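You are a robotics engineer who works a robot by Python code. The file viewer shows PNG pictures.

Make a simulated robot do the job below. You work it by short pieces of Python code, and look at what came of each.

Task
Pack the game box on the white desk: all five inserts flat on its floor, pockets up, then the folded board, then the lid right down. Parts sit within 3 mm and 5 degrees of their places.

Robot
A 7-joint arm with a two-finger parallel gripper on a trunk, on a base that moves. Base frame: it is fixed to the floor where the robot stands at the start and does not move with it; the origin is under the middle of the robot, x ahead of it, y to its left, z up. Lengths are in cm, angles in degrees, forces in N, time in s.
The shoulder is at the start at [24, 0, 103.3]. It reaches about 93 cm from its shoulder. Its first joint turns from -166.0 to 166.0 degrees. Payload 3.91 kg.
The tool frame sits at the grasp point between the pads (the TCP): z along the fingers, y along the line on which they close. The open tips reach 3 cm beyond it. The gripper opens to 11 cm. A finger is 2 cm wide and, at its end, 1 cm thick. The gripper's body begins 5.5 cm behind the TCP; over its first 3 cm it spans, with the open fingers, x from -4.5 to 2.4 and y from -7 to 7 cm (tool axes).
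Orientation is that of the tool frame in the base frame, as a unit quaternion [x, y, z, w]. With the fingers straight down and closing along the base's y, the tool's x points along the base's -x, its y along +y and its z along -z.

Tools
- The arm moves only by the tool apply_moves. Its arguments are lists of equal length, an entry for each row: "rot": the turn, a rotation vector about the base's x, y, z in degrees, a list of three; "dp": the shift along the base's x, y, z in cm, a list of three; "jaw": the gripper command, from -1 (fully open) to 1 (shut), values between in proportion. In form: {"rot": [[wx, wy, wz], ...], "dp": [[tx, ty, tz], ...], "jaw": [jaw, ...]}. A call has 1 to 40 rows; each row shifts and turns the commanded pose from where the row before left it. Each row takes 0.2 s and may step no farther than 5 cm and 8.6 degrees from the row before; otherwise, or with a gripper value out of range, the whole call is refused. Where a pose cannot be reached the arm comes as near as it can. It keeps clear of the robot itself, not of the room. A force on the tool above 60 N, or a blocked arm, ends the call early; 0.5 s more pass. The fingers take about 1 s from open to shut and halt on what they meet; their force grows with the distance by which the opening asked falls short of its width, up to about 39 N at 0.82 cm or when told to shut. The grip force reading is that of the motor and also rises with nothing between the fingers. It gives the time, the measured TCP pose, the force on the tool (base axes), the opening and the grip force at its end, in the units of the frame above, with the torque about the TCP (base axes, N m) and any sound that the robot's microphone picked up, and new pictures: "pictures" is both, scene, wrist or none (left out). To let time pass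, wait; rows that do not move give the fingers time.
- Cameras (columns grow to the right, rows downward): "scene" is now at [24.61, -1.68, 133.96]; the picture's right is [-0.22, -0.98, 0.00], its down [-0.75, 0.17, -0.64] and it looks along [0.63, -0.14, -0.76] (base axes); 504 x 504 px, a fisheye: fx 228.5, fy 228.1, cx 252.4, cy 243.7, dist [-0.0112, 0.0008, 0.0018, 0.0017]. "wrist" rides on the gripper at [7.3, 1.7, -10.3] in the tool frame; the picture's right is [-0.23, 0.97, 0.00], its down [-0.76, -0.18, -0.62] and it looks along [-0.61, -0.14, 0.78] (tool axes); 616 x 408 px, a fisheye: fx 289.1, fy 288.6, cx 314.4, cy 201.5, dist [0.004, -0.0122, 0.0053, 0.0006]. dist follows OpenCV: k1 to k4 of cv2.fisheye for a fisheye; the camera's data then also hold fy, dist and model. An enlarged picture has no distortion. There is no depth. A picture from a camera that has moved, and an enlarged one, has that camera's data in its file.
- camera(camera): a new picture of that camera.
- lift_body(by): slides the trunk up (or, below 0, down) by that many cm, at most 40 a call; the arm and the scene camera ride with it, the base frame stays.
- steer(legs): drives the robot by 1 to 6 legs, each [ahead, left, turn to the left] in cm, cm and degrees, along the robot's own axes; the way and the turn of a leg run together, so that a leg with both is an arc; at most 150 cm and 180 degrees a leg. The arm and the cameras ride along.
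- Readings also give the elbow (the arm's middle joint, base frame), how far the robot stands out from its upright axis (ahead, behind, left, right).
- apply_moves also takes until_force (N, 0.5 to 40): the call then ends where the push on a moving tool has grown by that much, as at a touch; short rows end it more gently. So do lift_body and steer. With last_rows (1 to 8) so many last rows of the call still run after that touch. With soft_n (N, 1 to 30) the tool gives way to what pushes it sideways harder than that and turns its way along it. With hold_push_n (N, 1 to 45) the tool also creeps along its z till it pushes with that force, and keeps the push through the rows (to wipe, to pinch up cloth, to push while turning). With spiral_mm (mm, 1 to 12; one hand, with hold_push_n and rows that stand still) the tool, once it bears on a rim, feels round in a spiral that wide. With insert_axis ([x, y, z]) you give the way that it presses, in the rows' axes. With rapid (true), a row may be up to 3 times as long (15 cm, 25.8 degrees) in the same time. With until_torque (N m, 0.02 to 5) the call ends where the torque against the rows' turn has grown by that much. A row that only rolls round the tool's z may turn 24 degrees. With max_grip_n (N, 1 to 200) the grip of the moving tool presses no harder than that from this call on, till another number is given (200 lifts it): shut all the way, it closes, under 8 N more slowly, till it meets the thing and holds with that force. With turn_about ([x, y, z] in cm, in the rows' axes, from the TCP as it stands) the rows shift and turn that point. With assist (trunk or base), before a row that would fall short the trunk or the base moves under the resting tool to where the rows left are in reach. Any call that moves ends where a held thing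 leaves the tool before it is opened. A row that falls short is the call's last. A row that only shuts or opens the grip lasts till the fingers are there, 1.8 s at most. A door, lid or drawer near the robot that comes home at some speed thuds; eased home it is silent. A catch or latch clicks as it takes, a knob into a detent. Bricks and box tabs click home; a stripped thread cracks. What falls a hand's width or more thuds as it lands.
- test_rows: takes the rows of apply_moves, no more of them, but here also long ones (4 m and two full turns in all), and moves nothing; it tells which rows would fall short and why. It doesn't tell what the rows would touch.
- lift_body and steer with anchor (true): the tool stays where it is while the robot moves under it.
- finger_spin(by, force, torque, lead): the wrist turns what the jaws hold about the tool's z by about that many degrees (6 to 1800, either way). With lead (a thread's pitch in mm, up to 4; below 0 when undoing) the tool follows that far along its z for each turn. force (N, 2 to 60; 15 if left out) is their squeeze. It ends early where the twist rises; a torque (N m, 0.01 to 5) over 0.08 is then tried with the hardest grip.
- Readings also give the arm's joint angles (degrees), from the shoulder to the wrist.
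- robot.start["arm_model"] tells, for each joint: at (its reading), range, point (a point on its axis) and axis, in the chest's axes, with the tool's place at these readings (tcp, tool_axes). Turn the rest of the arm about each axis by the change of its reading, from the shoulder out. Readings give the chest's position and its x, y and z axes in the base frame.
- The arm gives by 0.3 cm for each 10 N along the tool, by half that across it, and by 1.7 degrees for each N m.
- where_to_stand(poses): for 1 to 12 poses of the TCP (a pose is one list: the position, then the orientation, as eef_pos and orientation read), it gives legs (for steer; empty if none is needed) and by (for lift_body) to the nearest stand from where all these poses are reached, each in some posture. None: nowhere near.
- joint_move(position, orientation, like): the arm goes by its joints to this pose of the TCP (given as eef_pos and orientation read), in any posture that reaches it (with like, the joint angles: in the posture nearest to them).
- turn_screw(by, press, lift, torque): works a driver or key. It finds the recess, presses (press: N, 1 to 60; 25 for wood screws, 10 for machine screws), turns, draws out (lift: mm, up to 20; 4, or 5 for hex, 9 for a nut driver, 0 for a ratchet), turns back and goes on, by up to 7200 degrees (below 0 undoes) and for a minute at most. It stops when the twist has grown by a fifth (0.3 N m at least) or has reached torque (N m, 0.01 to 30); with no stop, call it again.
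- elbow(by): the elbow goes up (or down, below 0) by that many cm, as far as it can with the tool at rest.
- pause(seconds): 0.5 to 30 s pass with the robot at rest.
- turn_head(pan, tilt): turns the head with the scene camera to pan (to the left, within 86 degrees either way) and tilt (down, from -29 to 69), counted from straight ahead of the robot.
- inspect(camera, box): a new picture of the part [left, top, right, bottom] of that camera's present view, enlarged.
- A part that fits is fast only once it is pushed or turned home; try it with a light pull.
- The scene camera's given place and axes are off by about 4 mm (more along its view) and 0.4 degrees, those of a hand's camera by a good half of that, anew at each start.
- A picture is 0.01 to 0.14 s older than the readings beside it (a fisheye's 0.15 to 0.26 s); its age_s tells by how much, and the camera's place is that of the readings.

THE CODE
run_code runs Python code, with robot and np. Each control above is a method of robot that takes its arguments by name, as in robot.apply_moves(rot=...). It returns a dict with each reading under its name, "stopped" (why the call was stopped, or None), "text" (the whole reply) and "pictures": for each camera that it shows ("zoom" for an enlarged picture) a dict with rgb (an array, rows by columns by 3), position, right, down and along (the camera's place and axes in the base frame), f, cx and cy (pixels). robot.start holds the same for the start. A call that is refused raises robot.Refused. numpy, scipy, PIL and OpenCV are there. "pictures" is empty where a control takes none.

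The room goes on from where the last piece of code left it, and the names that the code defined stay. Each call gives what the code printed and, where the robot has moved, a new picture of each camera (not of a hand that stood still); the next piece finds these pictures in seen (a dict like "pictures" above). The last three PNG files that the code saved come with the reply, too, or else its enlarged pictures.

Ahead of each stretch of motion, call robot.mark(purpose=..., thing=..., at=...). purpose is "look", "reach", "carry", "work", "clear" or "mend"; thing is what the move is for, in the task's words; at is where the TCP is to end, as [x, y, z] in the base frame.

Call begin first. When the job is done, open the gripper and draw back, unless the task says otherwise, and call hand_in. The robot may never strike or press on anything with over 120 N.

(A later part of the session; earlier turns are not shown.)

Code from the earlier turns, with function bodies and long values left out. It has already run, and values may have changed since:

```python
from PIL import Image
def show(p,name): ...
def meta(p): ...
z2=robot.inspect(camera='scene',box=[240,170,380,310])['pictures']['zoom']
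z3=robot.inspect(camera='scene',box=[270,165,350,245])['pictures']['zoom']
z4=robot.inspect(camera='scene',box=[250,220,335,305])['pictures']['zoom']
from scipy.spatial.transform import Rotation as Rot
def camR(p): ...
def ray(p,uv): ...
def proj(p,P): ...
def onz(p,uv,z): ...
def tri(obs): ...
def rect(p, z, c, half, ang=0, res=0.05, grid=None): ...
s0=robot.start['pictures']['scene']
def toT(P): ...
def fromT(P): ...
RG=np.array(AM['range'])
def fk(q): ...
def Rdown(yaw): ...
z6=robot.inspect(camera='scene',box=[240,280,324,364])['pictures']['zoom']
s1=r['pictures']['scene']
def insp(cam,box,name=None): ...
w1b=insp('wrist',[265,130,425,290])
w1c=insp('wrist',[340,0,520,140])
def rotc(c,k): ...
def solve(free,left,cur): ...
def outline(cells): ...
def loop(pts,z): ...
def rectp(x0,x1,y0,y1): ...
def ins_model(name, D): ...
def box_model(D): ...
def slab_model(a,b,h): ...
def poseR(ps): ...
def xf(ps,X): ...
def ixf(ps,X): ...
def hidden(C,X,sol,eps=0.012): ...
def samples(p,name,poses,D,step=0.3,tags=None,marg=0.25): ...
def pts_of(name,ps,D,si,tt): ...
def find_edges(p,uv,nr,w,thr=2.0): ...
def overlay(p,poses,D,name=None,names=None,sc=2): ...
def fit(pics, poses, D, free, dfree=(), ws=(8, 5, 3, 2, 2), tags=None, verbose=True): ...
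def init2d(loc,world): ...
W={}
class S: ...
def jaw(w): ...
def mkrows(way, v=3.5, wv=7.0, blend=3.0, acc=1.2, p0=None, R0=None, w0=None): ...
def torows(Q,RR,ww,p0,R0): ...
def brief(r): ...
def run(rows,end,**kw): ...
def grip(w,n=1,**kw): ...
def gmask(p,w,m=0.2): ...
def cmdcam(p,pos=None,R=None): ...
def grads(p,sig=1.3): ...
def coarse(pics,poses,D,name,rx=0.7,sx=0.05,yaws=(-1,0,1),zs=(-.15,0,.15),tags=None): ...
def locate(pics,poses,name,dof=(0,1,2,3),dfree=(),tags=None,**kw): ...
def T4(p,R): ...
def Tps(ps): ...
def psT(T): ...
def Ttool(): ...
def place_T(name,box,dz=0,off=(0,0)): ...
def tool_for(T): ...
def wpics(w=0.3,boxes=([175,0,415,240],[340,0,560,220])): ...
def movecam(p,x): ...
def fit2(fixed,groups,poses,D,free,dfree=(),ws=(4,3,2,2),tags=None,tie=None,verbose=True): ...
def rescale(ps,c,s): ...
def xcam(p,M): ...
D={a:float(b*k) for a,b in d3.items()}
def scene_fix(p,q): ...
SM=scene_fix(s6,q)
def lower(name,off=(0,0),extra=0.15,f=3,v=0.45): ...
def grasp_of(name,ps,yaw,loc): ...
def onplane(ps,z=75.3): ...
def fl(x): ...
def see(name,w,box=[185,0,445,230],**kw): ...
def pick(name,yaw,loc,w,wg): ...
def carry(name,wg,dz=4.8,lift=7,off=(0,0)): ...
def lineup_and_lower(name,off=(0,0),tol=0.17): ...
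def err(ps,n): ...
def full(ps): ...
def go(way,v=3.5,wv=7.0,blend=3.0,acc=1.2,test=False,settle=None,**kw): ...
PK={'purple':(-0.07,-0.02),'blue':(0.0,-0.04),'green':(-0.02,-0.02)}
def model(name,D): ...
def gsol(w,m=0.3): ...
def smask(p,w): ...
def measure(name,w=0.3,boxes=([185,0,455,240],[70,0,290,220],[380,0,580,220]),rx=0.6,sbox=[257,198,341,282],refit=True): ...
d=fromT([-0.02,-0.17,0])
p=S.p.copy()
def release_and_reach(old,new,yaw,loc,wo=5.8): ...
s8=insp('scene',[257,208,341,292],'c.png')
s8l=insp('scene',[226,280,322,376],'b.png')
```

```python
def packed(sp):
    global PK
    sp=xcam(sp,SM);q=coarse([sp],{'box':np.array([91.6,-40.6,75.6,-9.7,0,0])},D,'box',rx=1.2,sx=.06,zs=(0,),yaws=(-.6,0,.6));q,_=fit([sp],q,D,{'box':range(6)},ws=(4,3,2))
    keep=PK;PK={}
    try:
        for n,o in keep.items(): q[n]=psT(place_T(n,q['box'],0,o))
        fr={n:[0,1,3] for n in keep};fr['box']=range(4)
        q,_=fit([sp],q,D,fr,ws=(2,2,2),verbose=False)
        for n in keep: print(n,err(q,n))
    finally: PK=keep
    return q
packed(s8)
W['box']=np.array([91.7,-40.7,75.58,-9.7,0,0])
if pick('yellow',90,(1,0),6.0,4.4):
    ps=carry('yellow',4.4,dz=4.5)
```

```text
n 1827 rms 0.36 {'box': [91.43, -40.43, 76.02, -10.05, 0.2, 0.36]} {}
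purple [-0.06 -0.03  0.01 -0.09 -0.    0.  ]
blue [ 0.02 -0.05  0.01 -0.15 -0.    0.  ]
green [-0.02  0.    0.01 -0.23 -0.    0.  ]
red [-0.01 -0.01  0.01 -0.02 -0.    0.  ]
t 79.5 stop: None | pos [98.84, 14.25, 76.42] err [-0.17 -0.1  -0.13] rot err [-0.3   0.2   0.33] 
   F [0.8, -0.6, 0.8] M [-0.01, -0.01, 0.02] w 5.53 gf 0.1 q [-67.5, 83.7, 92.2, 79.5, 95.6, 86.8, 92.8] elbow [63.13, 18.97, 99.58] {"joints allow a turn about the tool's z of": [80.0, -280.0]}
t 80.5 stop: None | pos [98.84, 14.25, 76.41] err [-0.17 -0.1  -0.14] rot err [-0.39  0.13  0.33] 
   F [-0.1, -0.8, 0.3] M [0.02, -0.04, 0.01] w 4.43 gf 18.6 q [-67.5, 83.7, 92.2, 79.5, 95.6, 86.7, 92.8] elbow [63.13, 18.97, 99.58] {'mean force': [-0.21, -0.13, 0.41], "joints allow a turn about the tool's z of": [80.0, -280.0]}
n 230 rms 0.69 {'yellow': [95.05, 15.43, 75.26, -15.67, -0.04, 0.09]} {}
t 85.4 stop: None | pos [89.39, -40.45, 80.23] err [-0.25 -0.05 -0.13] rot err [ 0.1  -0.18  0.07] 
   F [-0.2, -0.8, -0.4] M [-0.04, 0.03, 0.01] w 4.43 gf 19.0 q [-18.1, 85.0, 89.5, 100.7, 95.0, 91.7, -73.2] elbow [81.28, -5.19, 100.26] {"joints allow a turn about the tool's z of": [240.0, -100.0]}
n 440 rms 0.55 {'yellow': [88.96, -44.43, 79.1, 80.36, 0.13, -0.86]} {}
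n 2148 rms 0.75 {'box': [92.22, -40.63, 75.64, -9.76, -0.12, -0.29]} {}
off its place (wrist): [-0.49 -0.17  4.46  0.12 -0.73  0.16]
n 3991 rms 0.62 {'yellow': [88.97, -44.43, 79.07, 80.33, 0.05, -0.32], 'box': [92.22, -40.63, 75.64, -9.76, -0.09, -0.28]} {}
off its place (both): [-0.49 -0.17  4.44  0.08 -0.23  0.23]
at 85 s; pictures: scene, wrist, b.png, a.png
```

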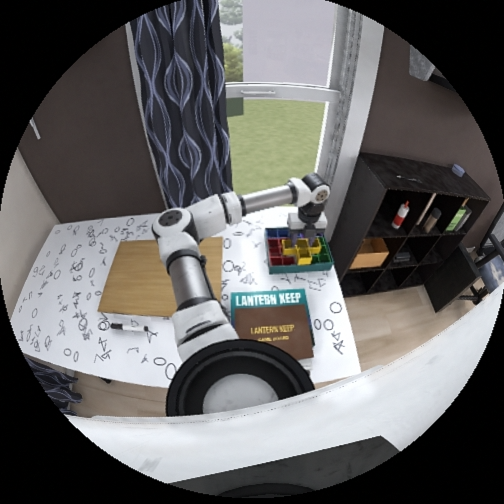

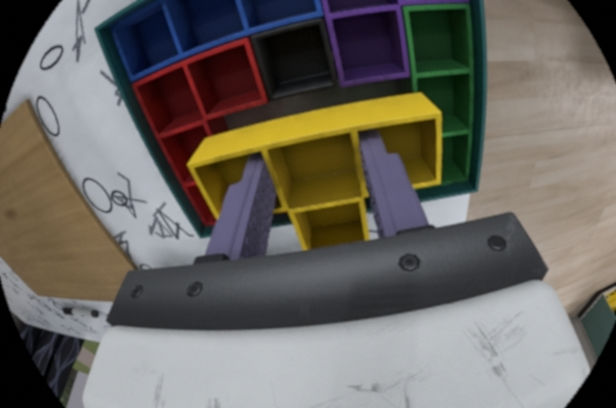

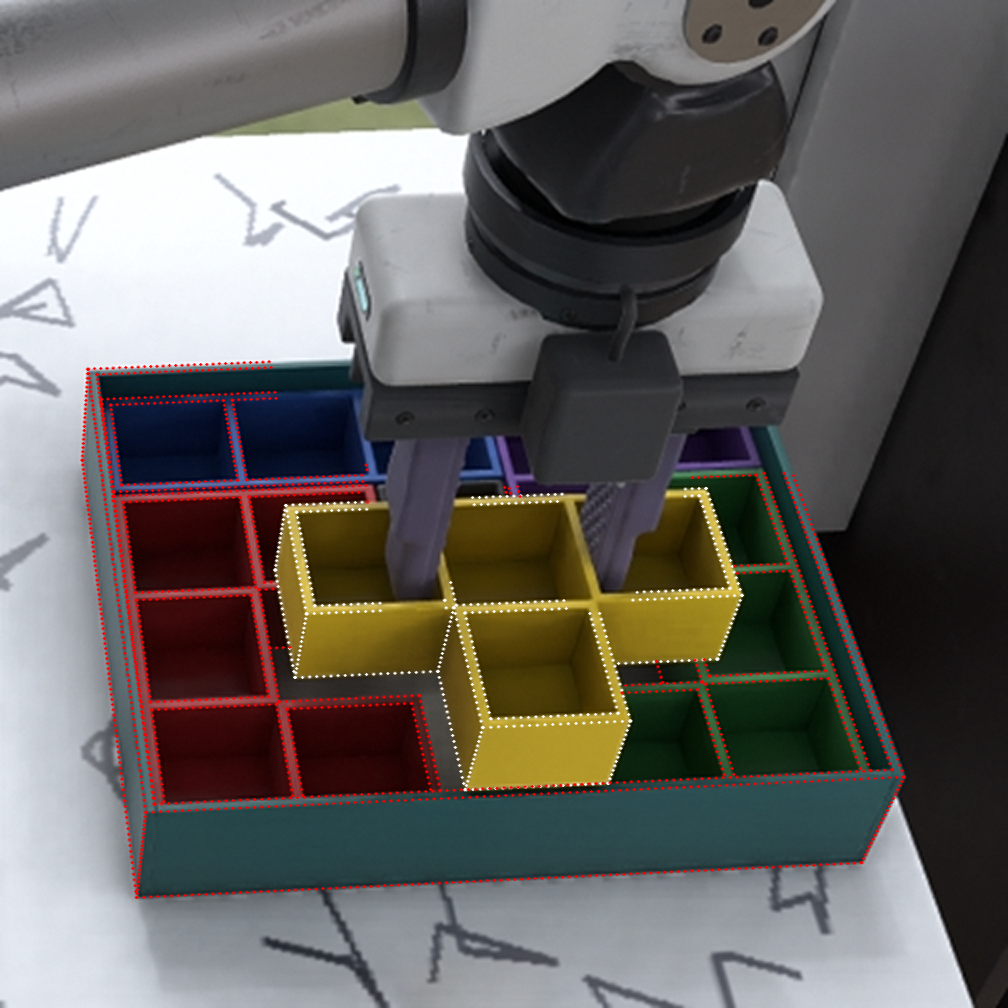

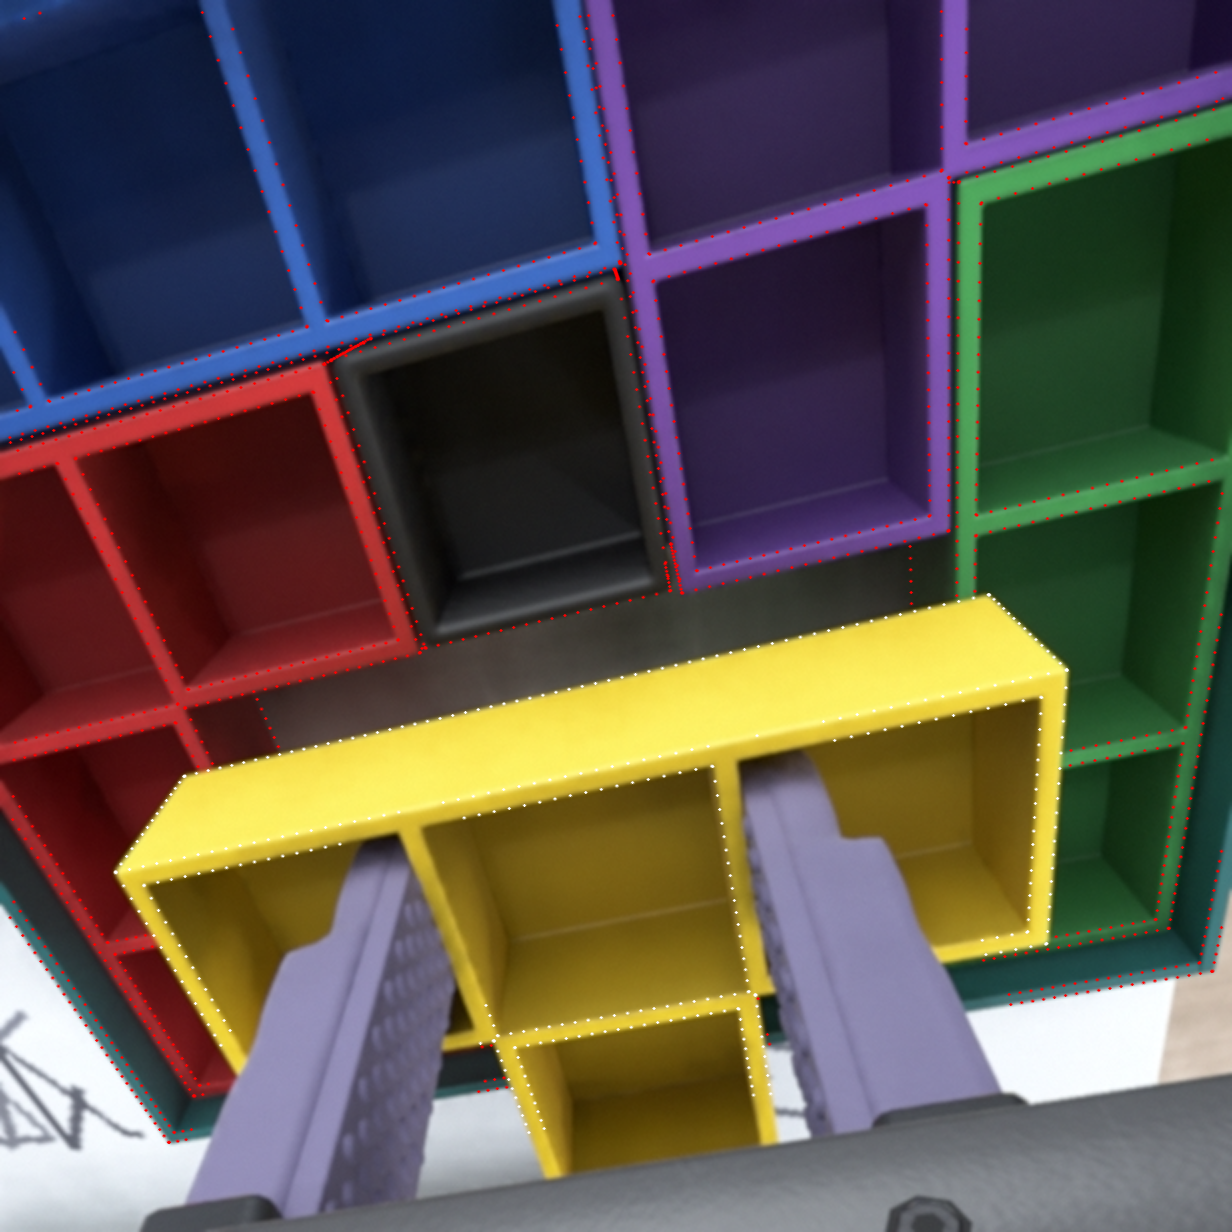

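```python
PK.update(red=(-0.02,-0.01),green=(-0.02,-0.01),purple=(-0.06,-0.03),blue=(0.01,-0.045))
p1,R=tool_for(place_T('yellow',W['box'],4.3,(0.03,-0.01)));p2,_=tool_for(place_T('yellow',W['box'],3.3,(-0.03,-0.01)))
r=go([(p1,R,0),(p2,R,0)],v=0.4,acc=0.4,blend=0.1,until_force=3,settle=True)
ps=measure('yellow',4.4,refit=False)
```

```text
t 86.9 stop: None | pos [89.94, -40.26, 79.13] err [-0.18  0.06 -0.08] rot err [-0.01  0.16  0.04] 
   F [-0.1, -0.7, 0.1] M [0.0, -0.01, 0.03] w 4.43 gf 18.6 q [-18.1, 84.0, 90.2, 99.4, 95.5, 90.7, -71.8] elbow [81.6, -5.48, 99.57] {"joints allow a turn about the tool's z of": [240.0, -100.0]}
n 1945 rms 0.65 {'box': [92.19, -40.53, 75.67, -9.8, -0.37, -0.03]} {}
off its place (wrist): [ 0.03 -0.1   3.29  0.04  0.28 -0.25]
n 3739 rms 0.56 {'yellow': [89.44, -44.36, 77.93, 80.23, 0.26, -0.13], 'box': [92.19, -40.53, 75.67, -9.79, -0.35, -0.02]} {}
off its place (both): [ 0.03 -0.1   3.28  0.03  0.22 -0.25]
at 87 s; pictures: scene, wrist, b.png, a.png
```

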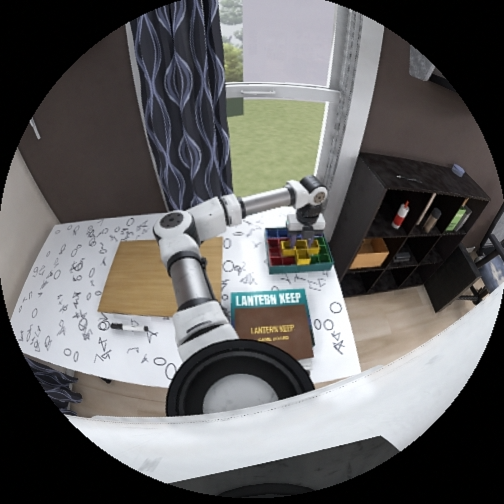

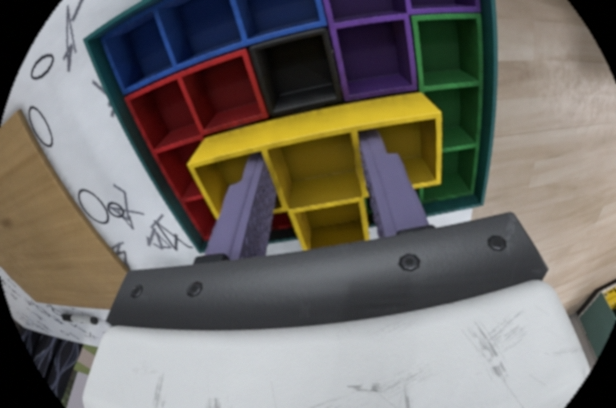

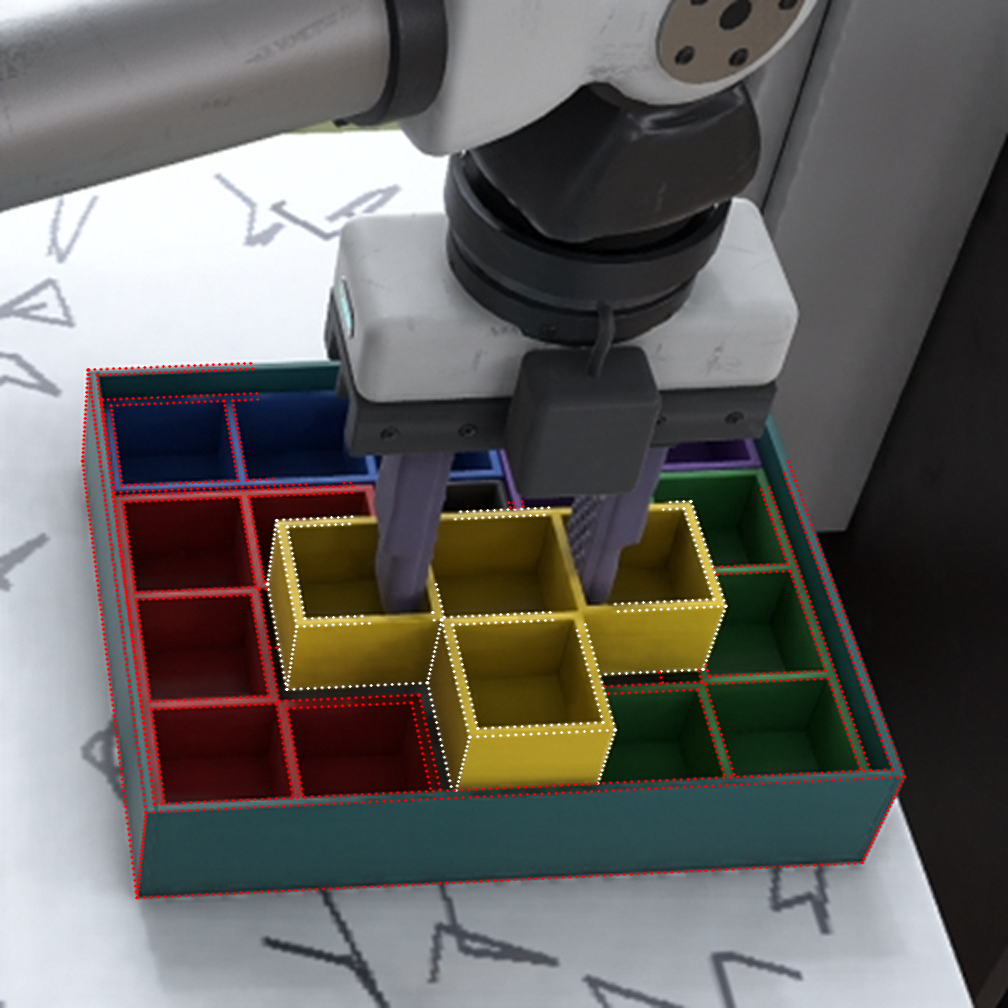

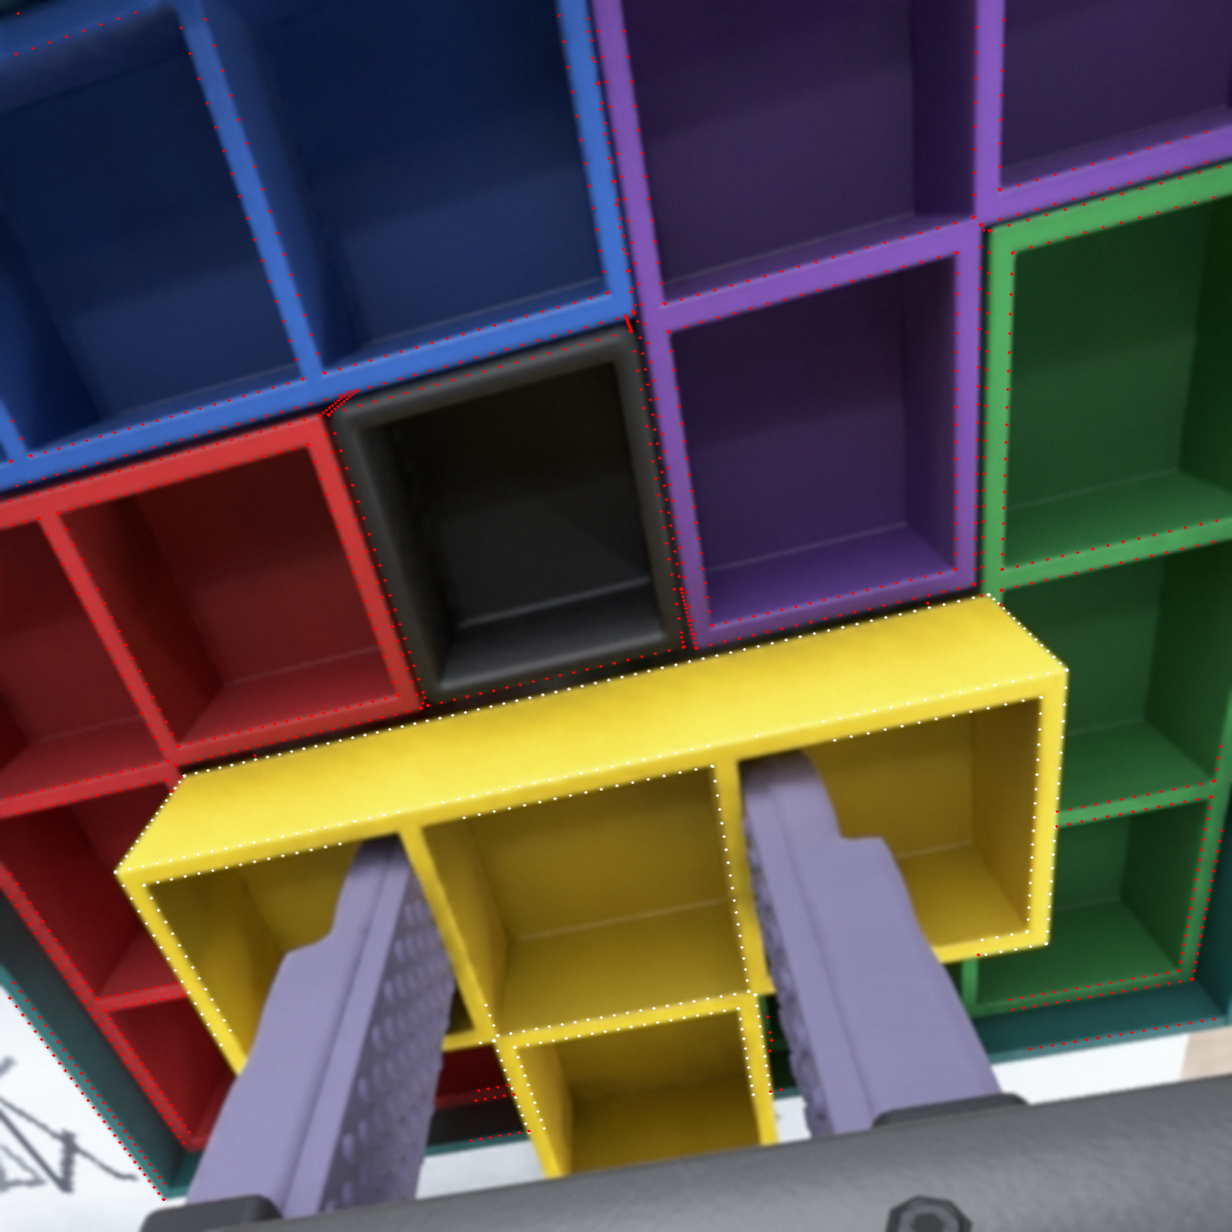

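```python
d=fromT([-0.06,0.08,0]);p=S.p.copy()
r=go([(p+d+[0,0,-0.1],None,0),(p+d+[0,0,-3.45],None,0)],v=0.4,acc=0.12,blend=0.03,until_force=3)
ps=measure('yellow',4.4,refit=False)
```

```text
STOPPED stopped in row 12: the force on the tool changed by as much as was asked; the commanded pose now lies on the row's line, as far along as the tool got aim was [ 90.07 -40.23  75.76]
t 89.9 stop: stopped in row 12: the force on the tool changed by as much as was asked; the commanded pose now lies on the row's line, as far along as the tool got | pos [89.79, -40.27, 75.96] err [0. 0. 0.] rot err [0.1  0.15 0.04] 
   F [-0.3, 0.4, 0.7] M [0.05, 0.02, 0.01] w 4.43 gf 18.3 q [-18.1, 80.9, 92.5, 98.8, 99.0, 89.0, -71.5] elbow [81.06, -5.1, 97.58] {"joints allow a turn about the tool's z of": [240.0, -110.0], 'stopped in row 12': "the force on the tool changed by as much as was asked; the commanded pose now lies on the row's line, as far along as the tool got"}
n 1762 rms 0.73 {'box': [91.93, -40.52, 75.66, -9.8, -0.16, -0.11]} {}
off its place (wrist): [-0.06 -0.07  0.03  0.03  0.03 -0.15]
n 3266 rms 0.59 {'yellow': [89.13, -44.32, 74.68, 80.19, 0.15, 0.49], 'box': [91.93, -40.52, 75.66, -9.8, -0.13, -0.1]} {}
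off its place (both): [-0.05 -0.07  0.04 -0.01  0.61 -0.05]
at 90 s; pictures: scene, wrist, b.png, a.png
```

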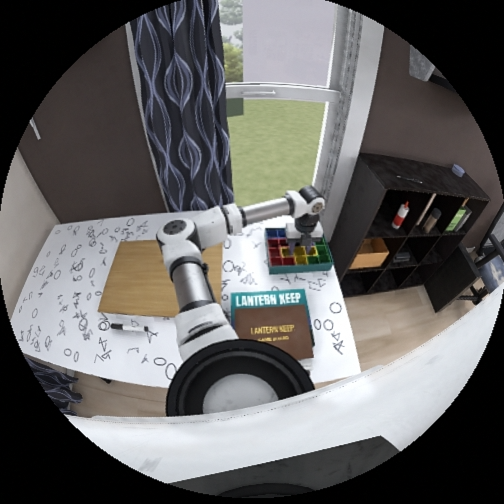

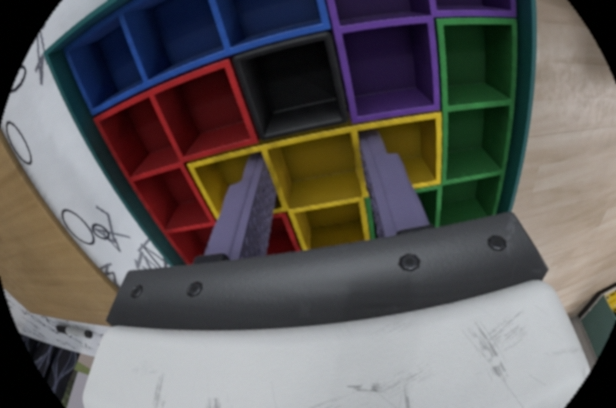

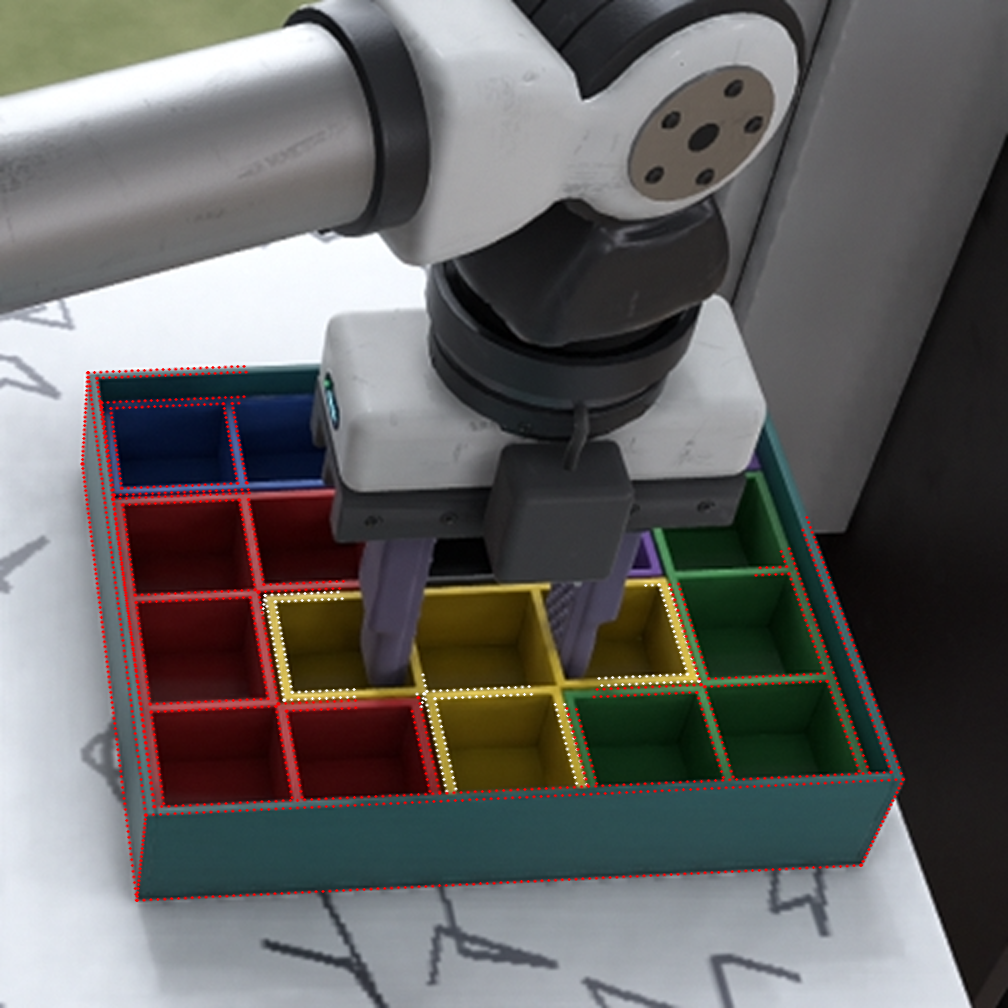

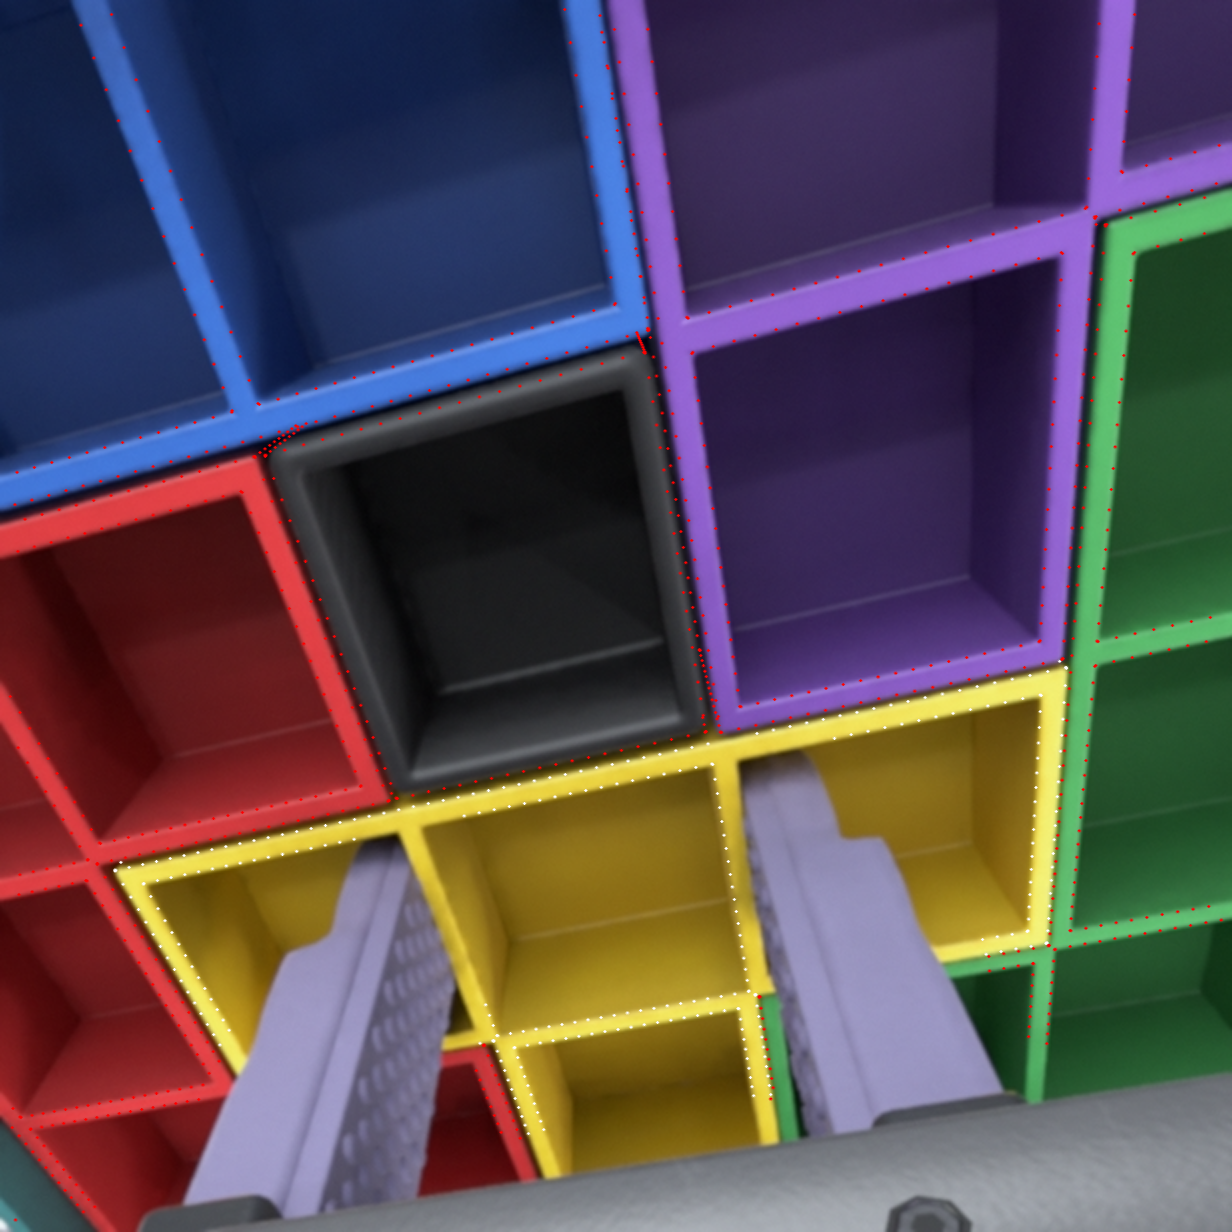

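```python
PK['yellow']=(-0.05,-0.06);PKall=dict(PK);PK={}
BOX=np.array([91.75,-40.55,75.6,-9.7,0,0]);TA=-9.7;ZT=75.6-D['bh']
def align(pbox,others,init,tags=None):
    q=coarse([pbox],{'box':np.array(init,float)},D,'box',rx=1.5,sx=.07,zs=(-.6,-.3,0,.3,.6),yaws=(-.6,0,.6),tags=tags);q,_=fit([pbox],q,D,{'box':range(4)},ws=(4,3,2),tags=tags);q,_=fit([pbox],q,D,{'box':range(6)},ws=(3,2),tags=tags)
    M=Tps(BOX)@np.linalg.inv(Tps(q['box']));return [xcam(p,M) for p in [pbox]+others]
gA=align(z3,[z4,z2,z6],[91.3,-40.4,74.9,-9.1,0,0])
gB=align(w1b,[w1c],[91.5,-40.5,75.6,-9.6,0,0])
PK={k:v for k,v in PKall.items() if k!='yellow'}
gC=align(s8,[s8l],[91.3,-40.6,75.1,-9.1,0,0])
PK={}
for nm,o in [('lid FL',[(gA[1],(35,80)),(gC[1],(50,57)),(gB[1],(403,515))]),('lid FR',[(gA[1],(373,66)),(gC[1],(370,41)),(gB[1],(28,537))]),('lid NL',[(gA[1],(55,319)),(gB[1],(580,88))]),('lid NR',[(gC[1],(435,320)),(gB[1],(35,133))]),
  ('board FL',[(gA[1],(58,137)),(gC[1],(66,127)),(gB[1],(432,422))]),('board FR',[(gA[1],(381,123)),(gC[1],(374,112)),(gB[1],(49,444))]),('board NR',[(gA[1],(452,346)),(gC[1],(435,385)),(gB[1],(68,7))])]:
    X,e=tri(o);print(nm,toT(X),e)
print('box',toT(BOX[:3]),ZT)
print('desk',toT(onz(gA[2],[(440,457),(0,476),(268,72)],ZT)))
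print('ruler',toT(onz(gA[3],[(468,30),(477,78),(0,50),(0,102)],ZT+.2)))
```

```text
n 810 rms 0.62 {'box': [91.3, -40.44, 74.85, -8.97, 0.0, 0.0]} {}
n 838 rms 0.69 {'box': [91.19, -40.38, 74.94, -9.05, 0.37, 0.11]} {}
n 658 rms 0.46 {'box': [91.17, -40.57, 75.72, -9.72, 0.0, 0.0]} {}
n 660 rms 0.40 {'box': [91.17, -40.58, 75.72, -9.65, 0.21, 0.14]} {}
n 1832 rms 0.46 {'box': [91.32, -40.63, 75.15, -9.23, 0.0, 0.0]} {}
n 1828 rms 0.35 {'box': [91.26, -40.59, 75.24, -9.23, 0.4, 0.14]} {}
lid FL [[80.75 -1.5  74.62]] [0.07, 0.08, 0.05]
lid FR [[ 80.71 -23.62  74.65]] [0.07, 0.08, 0.06]
lid NL [[62.83 -1.29 74.25]] [0.04, 0.04]
lid NR [[ 62.81 -23.65  74.63]] [0.01, 0.01]
board FL [[75.35 -2.55 75.25]] [0.11, 0.13, 0.09]
board FR [[ 75.24 -22.64  75.24]] [0.04, 0.06, 0.03]
board NR [[ 59.41 -22.6   75.03]] [0.07, 0.11, 0.05]
box [[ 97.27 -24.51  75.6 ]] 71.25978724642734
desk [[ 52.48 -36.56  71.26]
 [ 53.06   5.47  71.26]
 [115.95 -37.17  71.26]]
ruler [[ 59.56 -23.2   71.46]
 [ 56.25 -22.81  71.46]
 [ 59.88   6.3   71.46]
 [ 56.37   6.34  71.46]]
at 90 s; pictures: none, as the robot has not moved
```

```python
D.update(lu=8.96,lv=11.08,lh=3.2,ou=7.95,ov=10.04,oh=0.6)
ps={'lid':np.r_[fromT([71.77,-12.55,74.5]),TA,0,0],'board':np.r_[fromT([67.35,-12.58,75.12]),TA,0,0],'box':BOX}
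for g in (gA,gB,gC):
    for p in g: p.pop('mask',None)
gmask(gB[1],11);gmask(gB[0],11)
q,d,gl=fit2([],[[gA[0],gA[1]],gB,gC],ps,D,{'lid':range(4),'board':range(4),'box':[]},dfree=['lu','lv','lh','ou','ov','oh'],ws=(6,4,3,2,2),tags=['top','bot','vert','in','ktop'])
print(toT(q['lid'][:3]),toT(q['board'][:3]),{k:round(D[k],3) for k in ('bu','bv','bt','bh','fl','h')})
overlay(gl[0][1],q,d,'a.png')
print(toT([[22,-13,0],[46,-13,103.3]]))
wr=cmdcam(insp('wrist',[500,150,616,380],'b.png'))
```

```text
n 3442 rms 0.50 {'lid': [68.72, -24.5, 74.52, -9.88, 0.0, 0.0], 'board': [64.4, -23.73, 75.02, -9.83, 0.0, 0.0], 'box': [91.75, -40.55, 75.6, -9.7, 0.0, 0.0]} {'lu': 8.987, 'lv': 11.081, 'lh': 3.677, 'ou': 7.972, 'ov': 10.106, 'oh': 0.593}
[[ 71.86 -12.58  74.52]] [[ 67.48 -12.53  75.02]] {'bu': 8.611, 'bv': 10.692, 'bt': 0.261, 'bh': 4.34, 'fl': 0.406, 'h': 2.916}
[[ 23.88  -9.11   0.  ]
 [ 47.53  -5.06 103.3 ]]
at 90 s; pictures: a.png, b.png
```

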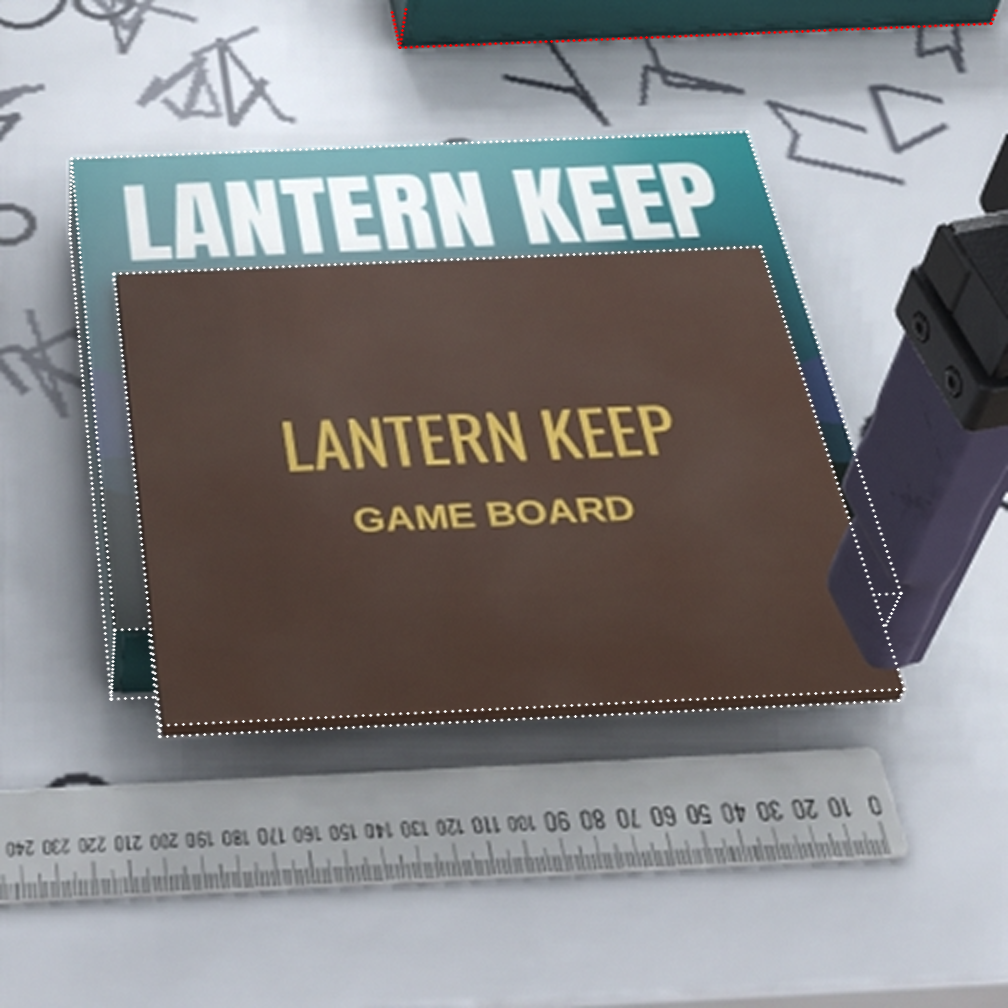

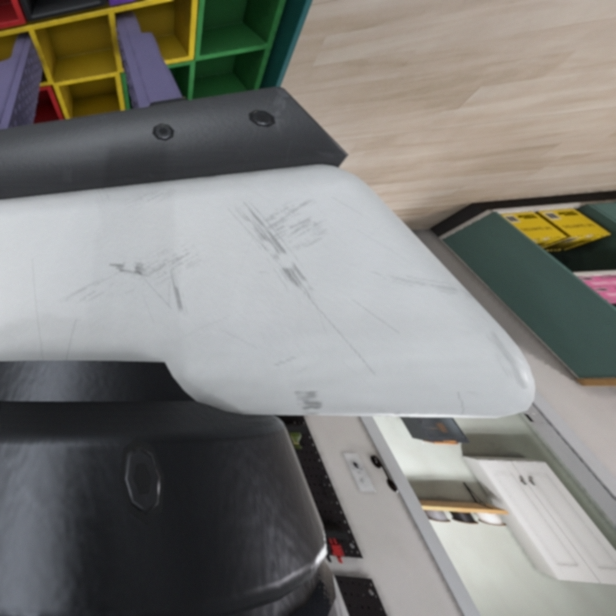

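```python
D.update(lu=8.985,lv=11.08,lh=3.25,ou=7.97,ov=10.08,oh=0.6)
W['lid']=np.r_[fromT([71.85,-12.58,74.5]),-9.85,0,0];W['board']=np.r_[fromT([67.45,-12.55,75.1]),-9.83,0,0]
print('cabinet foot',toT(onz(wr,[(425,230),(475,205),(616,193),(345,155),(400,230)],0)))
fm=np.zeros((600,600,3),np.uint8)
for p in (s0,s1,cmdcam(seen['wrist'])):
    im=rect(p,0,fromT([20,-60,0]),120,TA,0.4);fm=im if p is s0 else np.hstack([fm,im])
Image.fromarray(fm).save('a.png')
RT=Rot.from_euler('z',TA,degrees=True)
def Rt(x,z):
    x=np.array(x,float);z=np.array(z,float);z/=np.linalg.norm(z);x-=z*(x@z);x/=np.linalg.norm(x);return RT*Rot.from_matrix(np.array([x,np.cross(z,x),z]).T)
def Rfront(pitch,side=-1): a=np.radians(pitch);return Rt([0,side,0],[np.cos(a),0,-np.sin(a)])
def Rside(pitch,side=-1): a=np.radians(pitch);return Rt([side,0,0],[0,np.cos(a),-np.sin(a)])
def iks(chest,p,R,n=72):
    # all postures by swivel; analytic for the S-R-S arm with its elbow offset
    Rm=R.as_matrix();w=np.array(p)-Rm[:,2]*20.5-(np.array(chest)+[10,0,0]);L=np.linalg.norm(w);l=np.hypot(36,3.52);b=np.arctan2(3.52,36)
    if L>2*l*.999: return np.zeros((0,9))
    q4=2*np.arccos(L/(2*l))+2*b;Ry=lambda a: Rot.from_rotvec([0,-a,0]).as_matrix()
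    e0=np.array([3.52,0,-36]);w0=e0+Ry(q4)@np.array([-3.52,0,-36]);u=w/L;u0=w0/np.linalg.norm(w0);m0=e0-u0*(e0@u0);m0/=np.linalg.norm(m0)
    up=np.array([0,0,1.])-u*u[2];up/=np.linalg.norm(up);lf=np.cross(up,u);out=[]
    for s in np.linspace(-180,180,n,endpoint=False):
        m=up*np.cos(np.radians(s))+lf*np.sin(np.radians(s))
        Rs=np.array([u,m,np.cross(u,m)]).T@np.array([u0,m0,np.cross(u0,m0)])
        a=-Rot.from_matrix(Rs).as_euler('ZYZ',degrees=True)
        c=-Rot.from_matrix((Rs@Ry(q4)).T@Rm@np.diag([-1,1,-1])).as_euler('ZYZ',degrees=True)
        for A in (a,np.array([a[0]+180,-a[1],a[2]+180])):
            for C in (c,np.array([c[0]+180,-c[1],c[2]+180])):
                q=(np.r_[A,np.degrees(q4),C]+180)%360-180;mg=np.minimum(q-RG[:,0],RG[:,1]-q).min()
                if mg>0: out.append(np.r_[q,s,mg])
    return np.array(out).reshape(-1,9)
ch=np.array(S.r['chest position']);o=iks(ch,S.p,S.R);print(S.r['joint angles'],o[np.abs(o[:,:7]-S.r['joint angles']).sum(1).argmin()])
KP={'B0':([51,-16,80],Rfront(3)),'B1':([58.2,-16,75.5],Rfront(3)),'B2':([87,-28,78],Rfront(12)),'B3':([97,-24.5,78],Rfront(70)),'L1':([71.8,0.5,76],Rfront(90)),'L1e':([71.8,-17,76],Rfront(90)),
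 'L2n':([71.8,-43,72.9],Rside(0)),'L3n':([97.3,-40,74],Rside(-9)),'L2f':([71.8,-43,72.9],Rside(0,1)),'L3f':([97.3,-40,74],Rside(-9,1)),'L4':([97.3,-26,78.5],Rside(50))}
for sh in ([45,-52,103.3],[40,-45,103.3]):
    ch=fromT(sh)-[10,0,0];print('shoulder',sh)
    for k,(p,R) in KP.items():
        o=iks(ch,fromT(p),R);o=o[o[:,1]>0]
        for sg in (1,-1):
            m=o[o[:,5]*sg>0]
            if len(m): 
                j=np.abs(m[:,7]).argmin();print('  ',k,sg,'swivel',m[m[:,8]>5,7].min() if (m[:,8]>5).any() else None,m[m[:,8]>5,7].max() if (m[:,8]>5).any() else None,m[j].round(0))
```

```text
cabinet foot [[-200.82 -267.07    0.  ]
 [-153.87 -274.24    0.  ]
 [-154.47 -357.67    0.  ]
 [ -59.11 -151.54    0.  ]
 [-195.83 -245.87    0.  ]]
[-18.1, 80.9, 92.5, 98.8, 99.0, 89.0, -71.5] [-18.16  81.16  92.73  99.02  98.84  88.71 -71.6   95.    26.29]
shoulder [45, -52, 103.3]
   B0 1 swivel 45.0 175.0 [-137.  107.  144.  115.  -40.   61. -113.   40.    3.]
   B0 -1 swivel 45.0 175.0 [-137.  107.  144.  115.  140.  -61.   67.   40.    3.]
   B1 1 swivel -175.0 175.0 [-128.   99.  145.  113.  -47.   53. -105.   45.    2.]
   B1 -1 swivel -175.0 175.0 [-128.   99.  145.  113.  133.  -53.   75.   45.    2.]
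   B2 1 swivel -170.0 165.0 [  -0.  109. -145.  126. -153.  104. -114.  -40.    2.]
   B2 -1 swivel -170.0 165.0 [  -0.  109. -145.  126.   27. -104.   66.  -40.    2.]
   B3 1 swivel -140.0 160.0 [-52. 122. 138.  97.  55.  27.  83.  35.   2.]
   B3 -1 swivel -140.0 160.0 [   9.  122. -138.   97.  101.  -42.   -2.  -35.    2.]
   L1 1 swivel -95.0 130.0 [-75. 118. 146.  81.  41.  50. 128.  30.   1.]
   L1 -1 swivel -130.0 130.0 [ -32.  118. -146.   81.  139.  -50.   -2.  -30.    1.]
   L1e 1 swivel -120.0 120.0 [  -2.  124. -130.  115.  -66.   44. -166.  -40.    0.]
   L1e -1 swivel -120.0 120.0 [  -2.  124. -130.  115.  114.  -44.   14.  -40.    0.]
   L2n 1 swivel -105.0 -65.0 [  78.   89. -145.  120.   23.   49.  111.  -55.    2.]
   L2n -1 swivel -155.0 -90.0 [  78.   89. -145.  120. -157.  -49.  -69.  -55.    2.]
   L3n 1 swivel -120.0 -50.0 [  41.   88. -147.   73.   53.   80.  121.  -40.    0.]
   L3n -1 swivel -180.0 175.0 [  41.   88. -147.   73. -127.  -80.  -59.  -40.    0.]
   L2f 1 swivel -155.0 -65.0 [  78.   89. -145.  120.   23.   49.  -69.  -55.    2.]
   L2f -1 swivel -105.0 -90.0 [  78.   89. -145.  120. -157.  -49.  111.  -55.    2.]
   L3f 1 swivel -180.0 175.0 [  41.   88. -147.   73.   53.   80.  -59.  -40.    0.]
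   L3f -1 swivel -120.0 -50.0 [  41.   88. -147.   73. -127.  -80.  121.  -40.    0.]
   L4 1 swivel -180.0 95.0 [  21.  120. -145.   93.   21.   29.  168.  -30.    2.]
   L4 -1 swivel -180.0 95.0 [  21.  120. -145.   93. -159.  -29.  -12.  -30.    2.]
shoulder [40, -45, 103.3]
   B0 1 swivel 50.0 165.0 [-136.  107.  147.  128.  -47.   53.  -99.   40.    0.]
   B0 -1 swivel 50.0 165.0 [-136.  107.  147.  128.  133.  -53.   81.   40.    0.]
   B1 1 swivel 60.0 160.0 [-128.   96.  145.  125.  -55.   44.  -91.   50.    2.]
   B1 -1 swivel 60.0 160.0 [-128.   96.  145.  125.  125.  -44.   89.   50.    2.]
   B2 1 swivel -170.0 170.0 [ -60.  109.  145.  127. -139.   62.  -56.   40.    2.]
   B2 -1 swivel -170.0 170.0 [  15.  109. -145.  127.   13.  -98.   61.  -40.    2.]
   B3 1 swivel -145.0 165.0 [  13.  124. -143.   94.  -72.   36.  164.  -30.    0.]
   B3 -1 swivel -150.0 165.0 [  13.  124. -143.   94.  108.  -36.  -16.  -30.    0.]
   L1 1 swivel 40.0 125.0 [-70. 121. 144.  90.  44.  46. 116.  30.   3.]
   L1 -1 swivel -125.0 125.0 [ -21.  121. -144.   90.  136.  -46.   -6.  -30.    3.]
   L1e 1 swivel 50.0 115.0 [-77. 121. 125. 118.  72.  47.  75.  45.   3.]
   L1e -1 swivel -115.0 115.0 [  14.  121. -125.  118.  108.  -47.    7.  -45.    3.]
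   L2n 1 swivel -165.0 -55.0 [  75.   94. -147.  109.   26.   63.  114.  -45.    0.]
   L2n -1 swivel -165.0 -90.0 [  75.   94. -147.  109. -154.  -63.  -66.  -45.    0.]
   L3n 1 swivel -120.0 -45.0 [  41.   82. -145.   53.   48.   90.  132.  -40.    2.]
   L3n -1 swivel -180.0 175.0 [  41.   82. -145.   53. -132.  -90.  -48.  -40.    2.]
   L2f 1 swivel -165.0 -55.0 [  75.   94. -147.  109.   26.   63.  -66.  -45.    0.]
   L2f -1 swivel -165.0 -90.0 [  75.   94. -147.  109. -154.  -63.  114.  -45.    0.]
   L3f 1 swivel -180.0 175.0 [  41.   82. -145.   53.   48.   90.  -48.  -40.    2.]
   L3f -1 swivel -120.0 -45.0 [  41.   82. -145.   53. -132.  -90.  132.  -40.    2.]
   L4 1 swivel -175.0 95.0 [  26.  117. -146.   84.   17.   39.  167.  -30.    1.]
   L4 -1 swivel -175.0 95.0 [  26.  117. -146.   84. -163.  -39.  -13.  -30.    1.]
at 90 s; pictures: a.png
```

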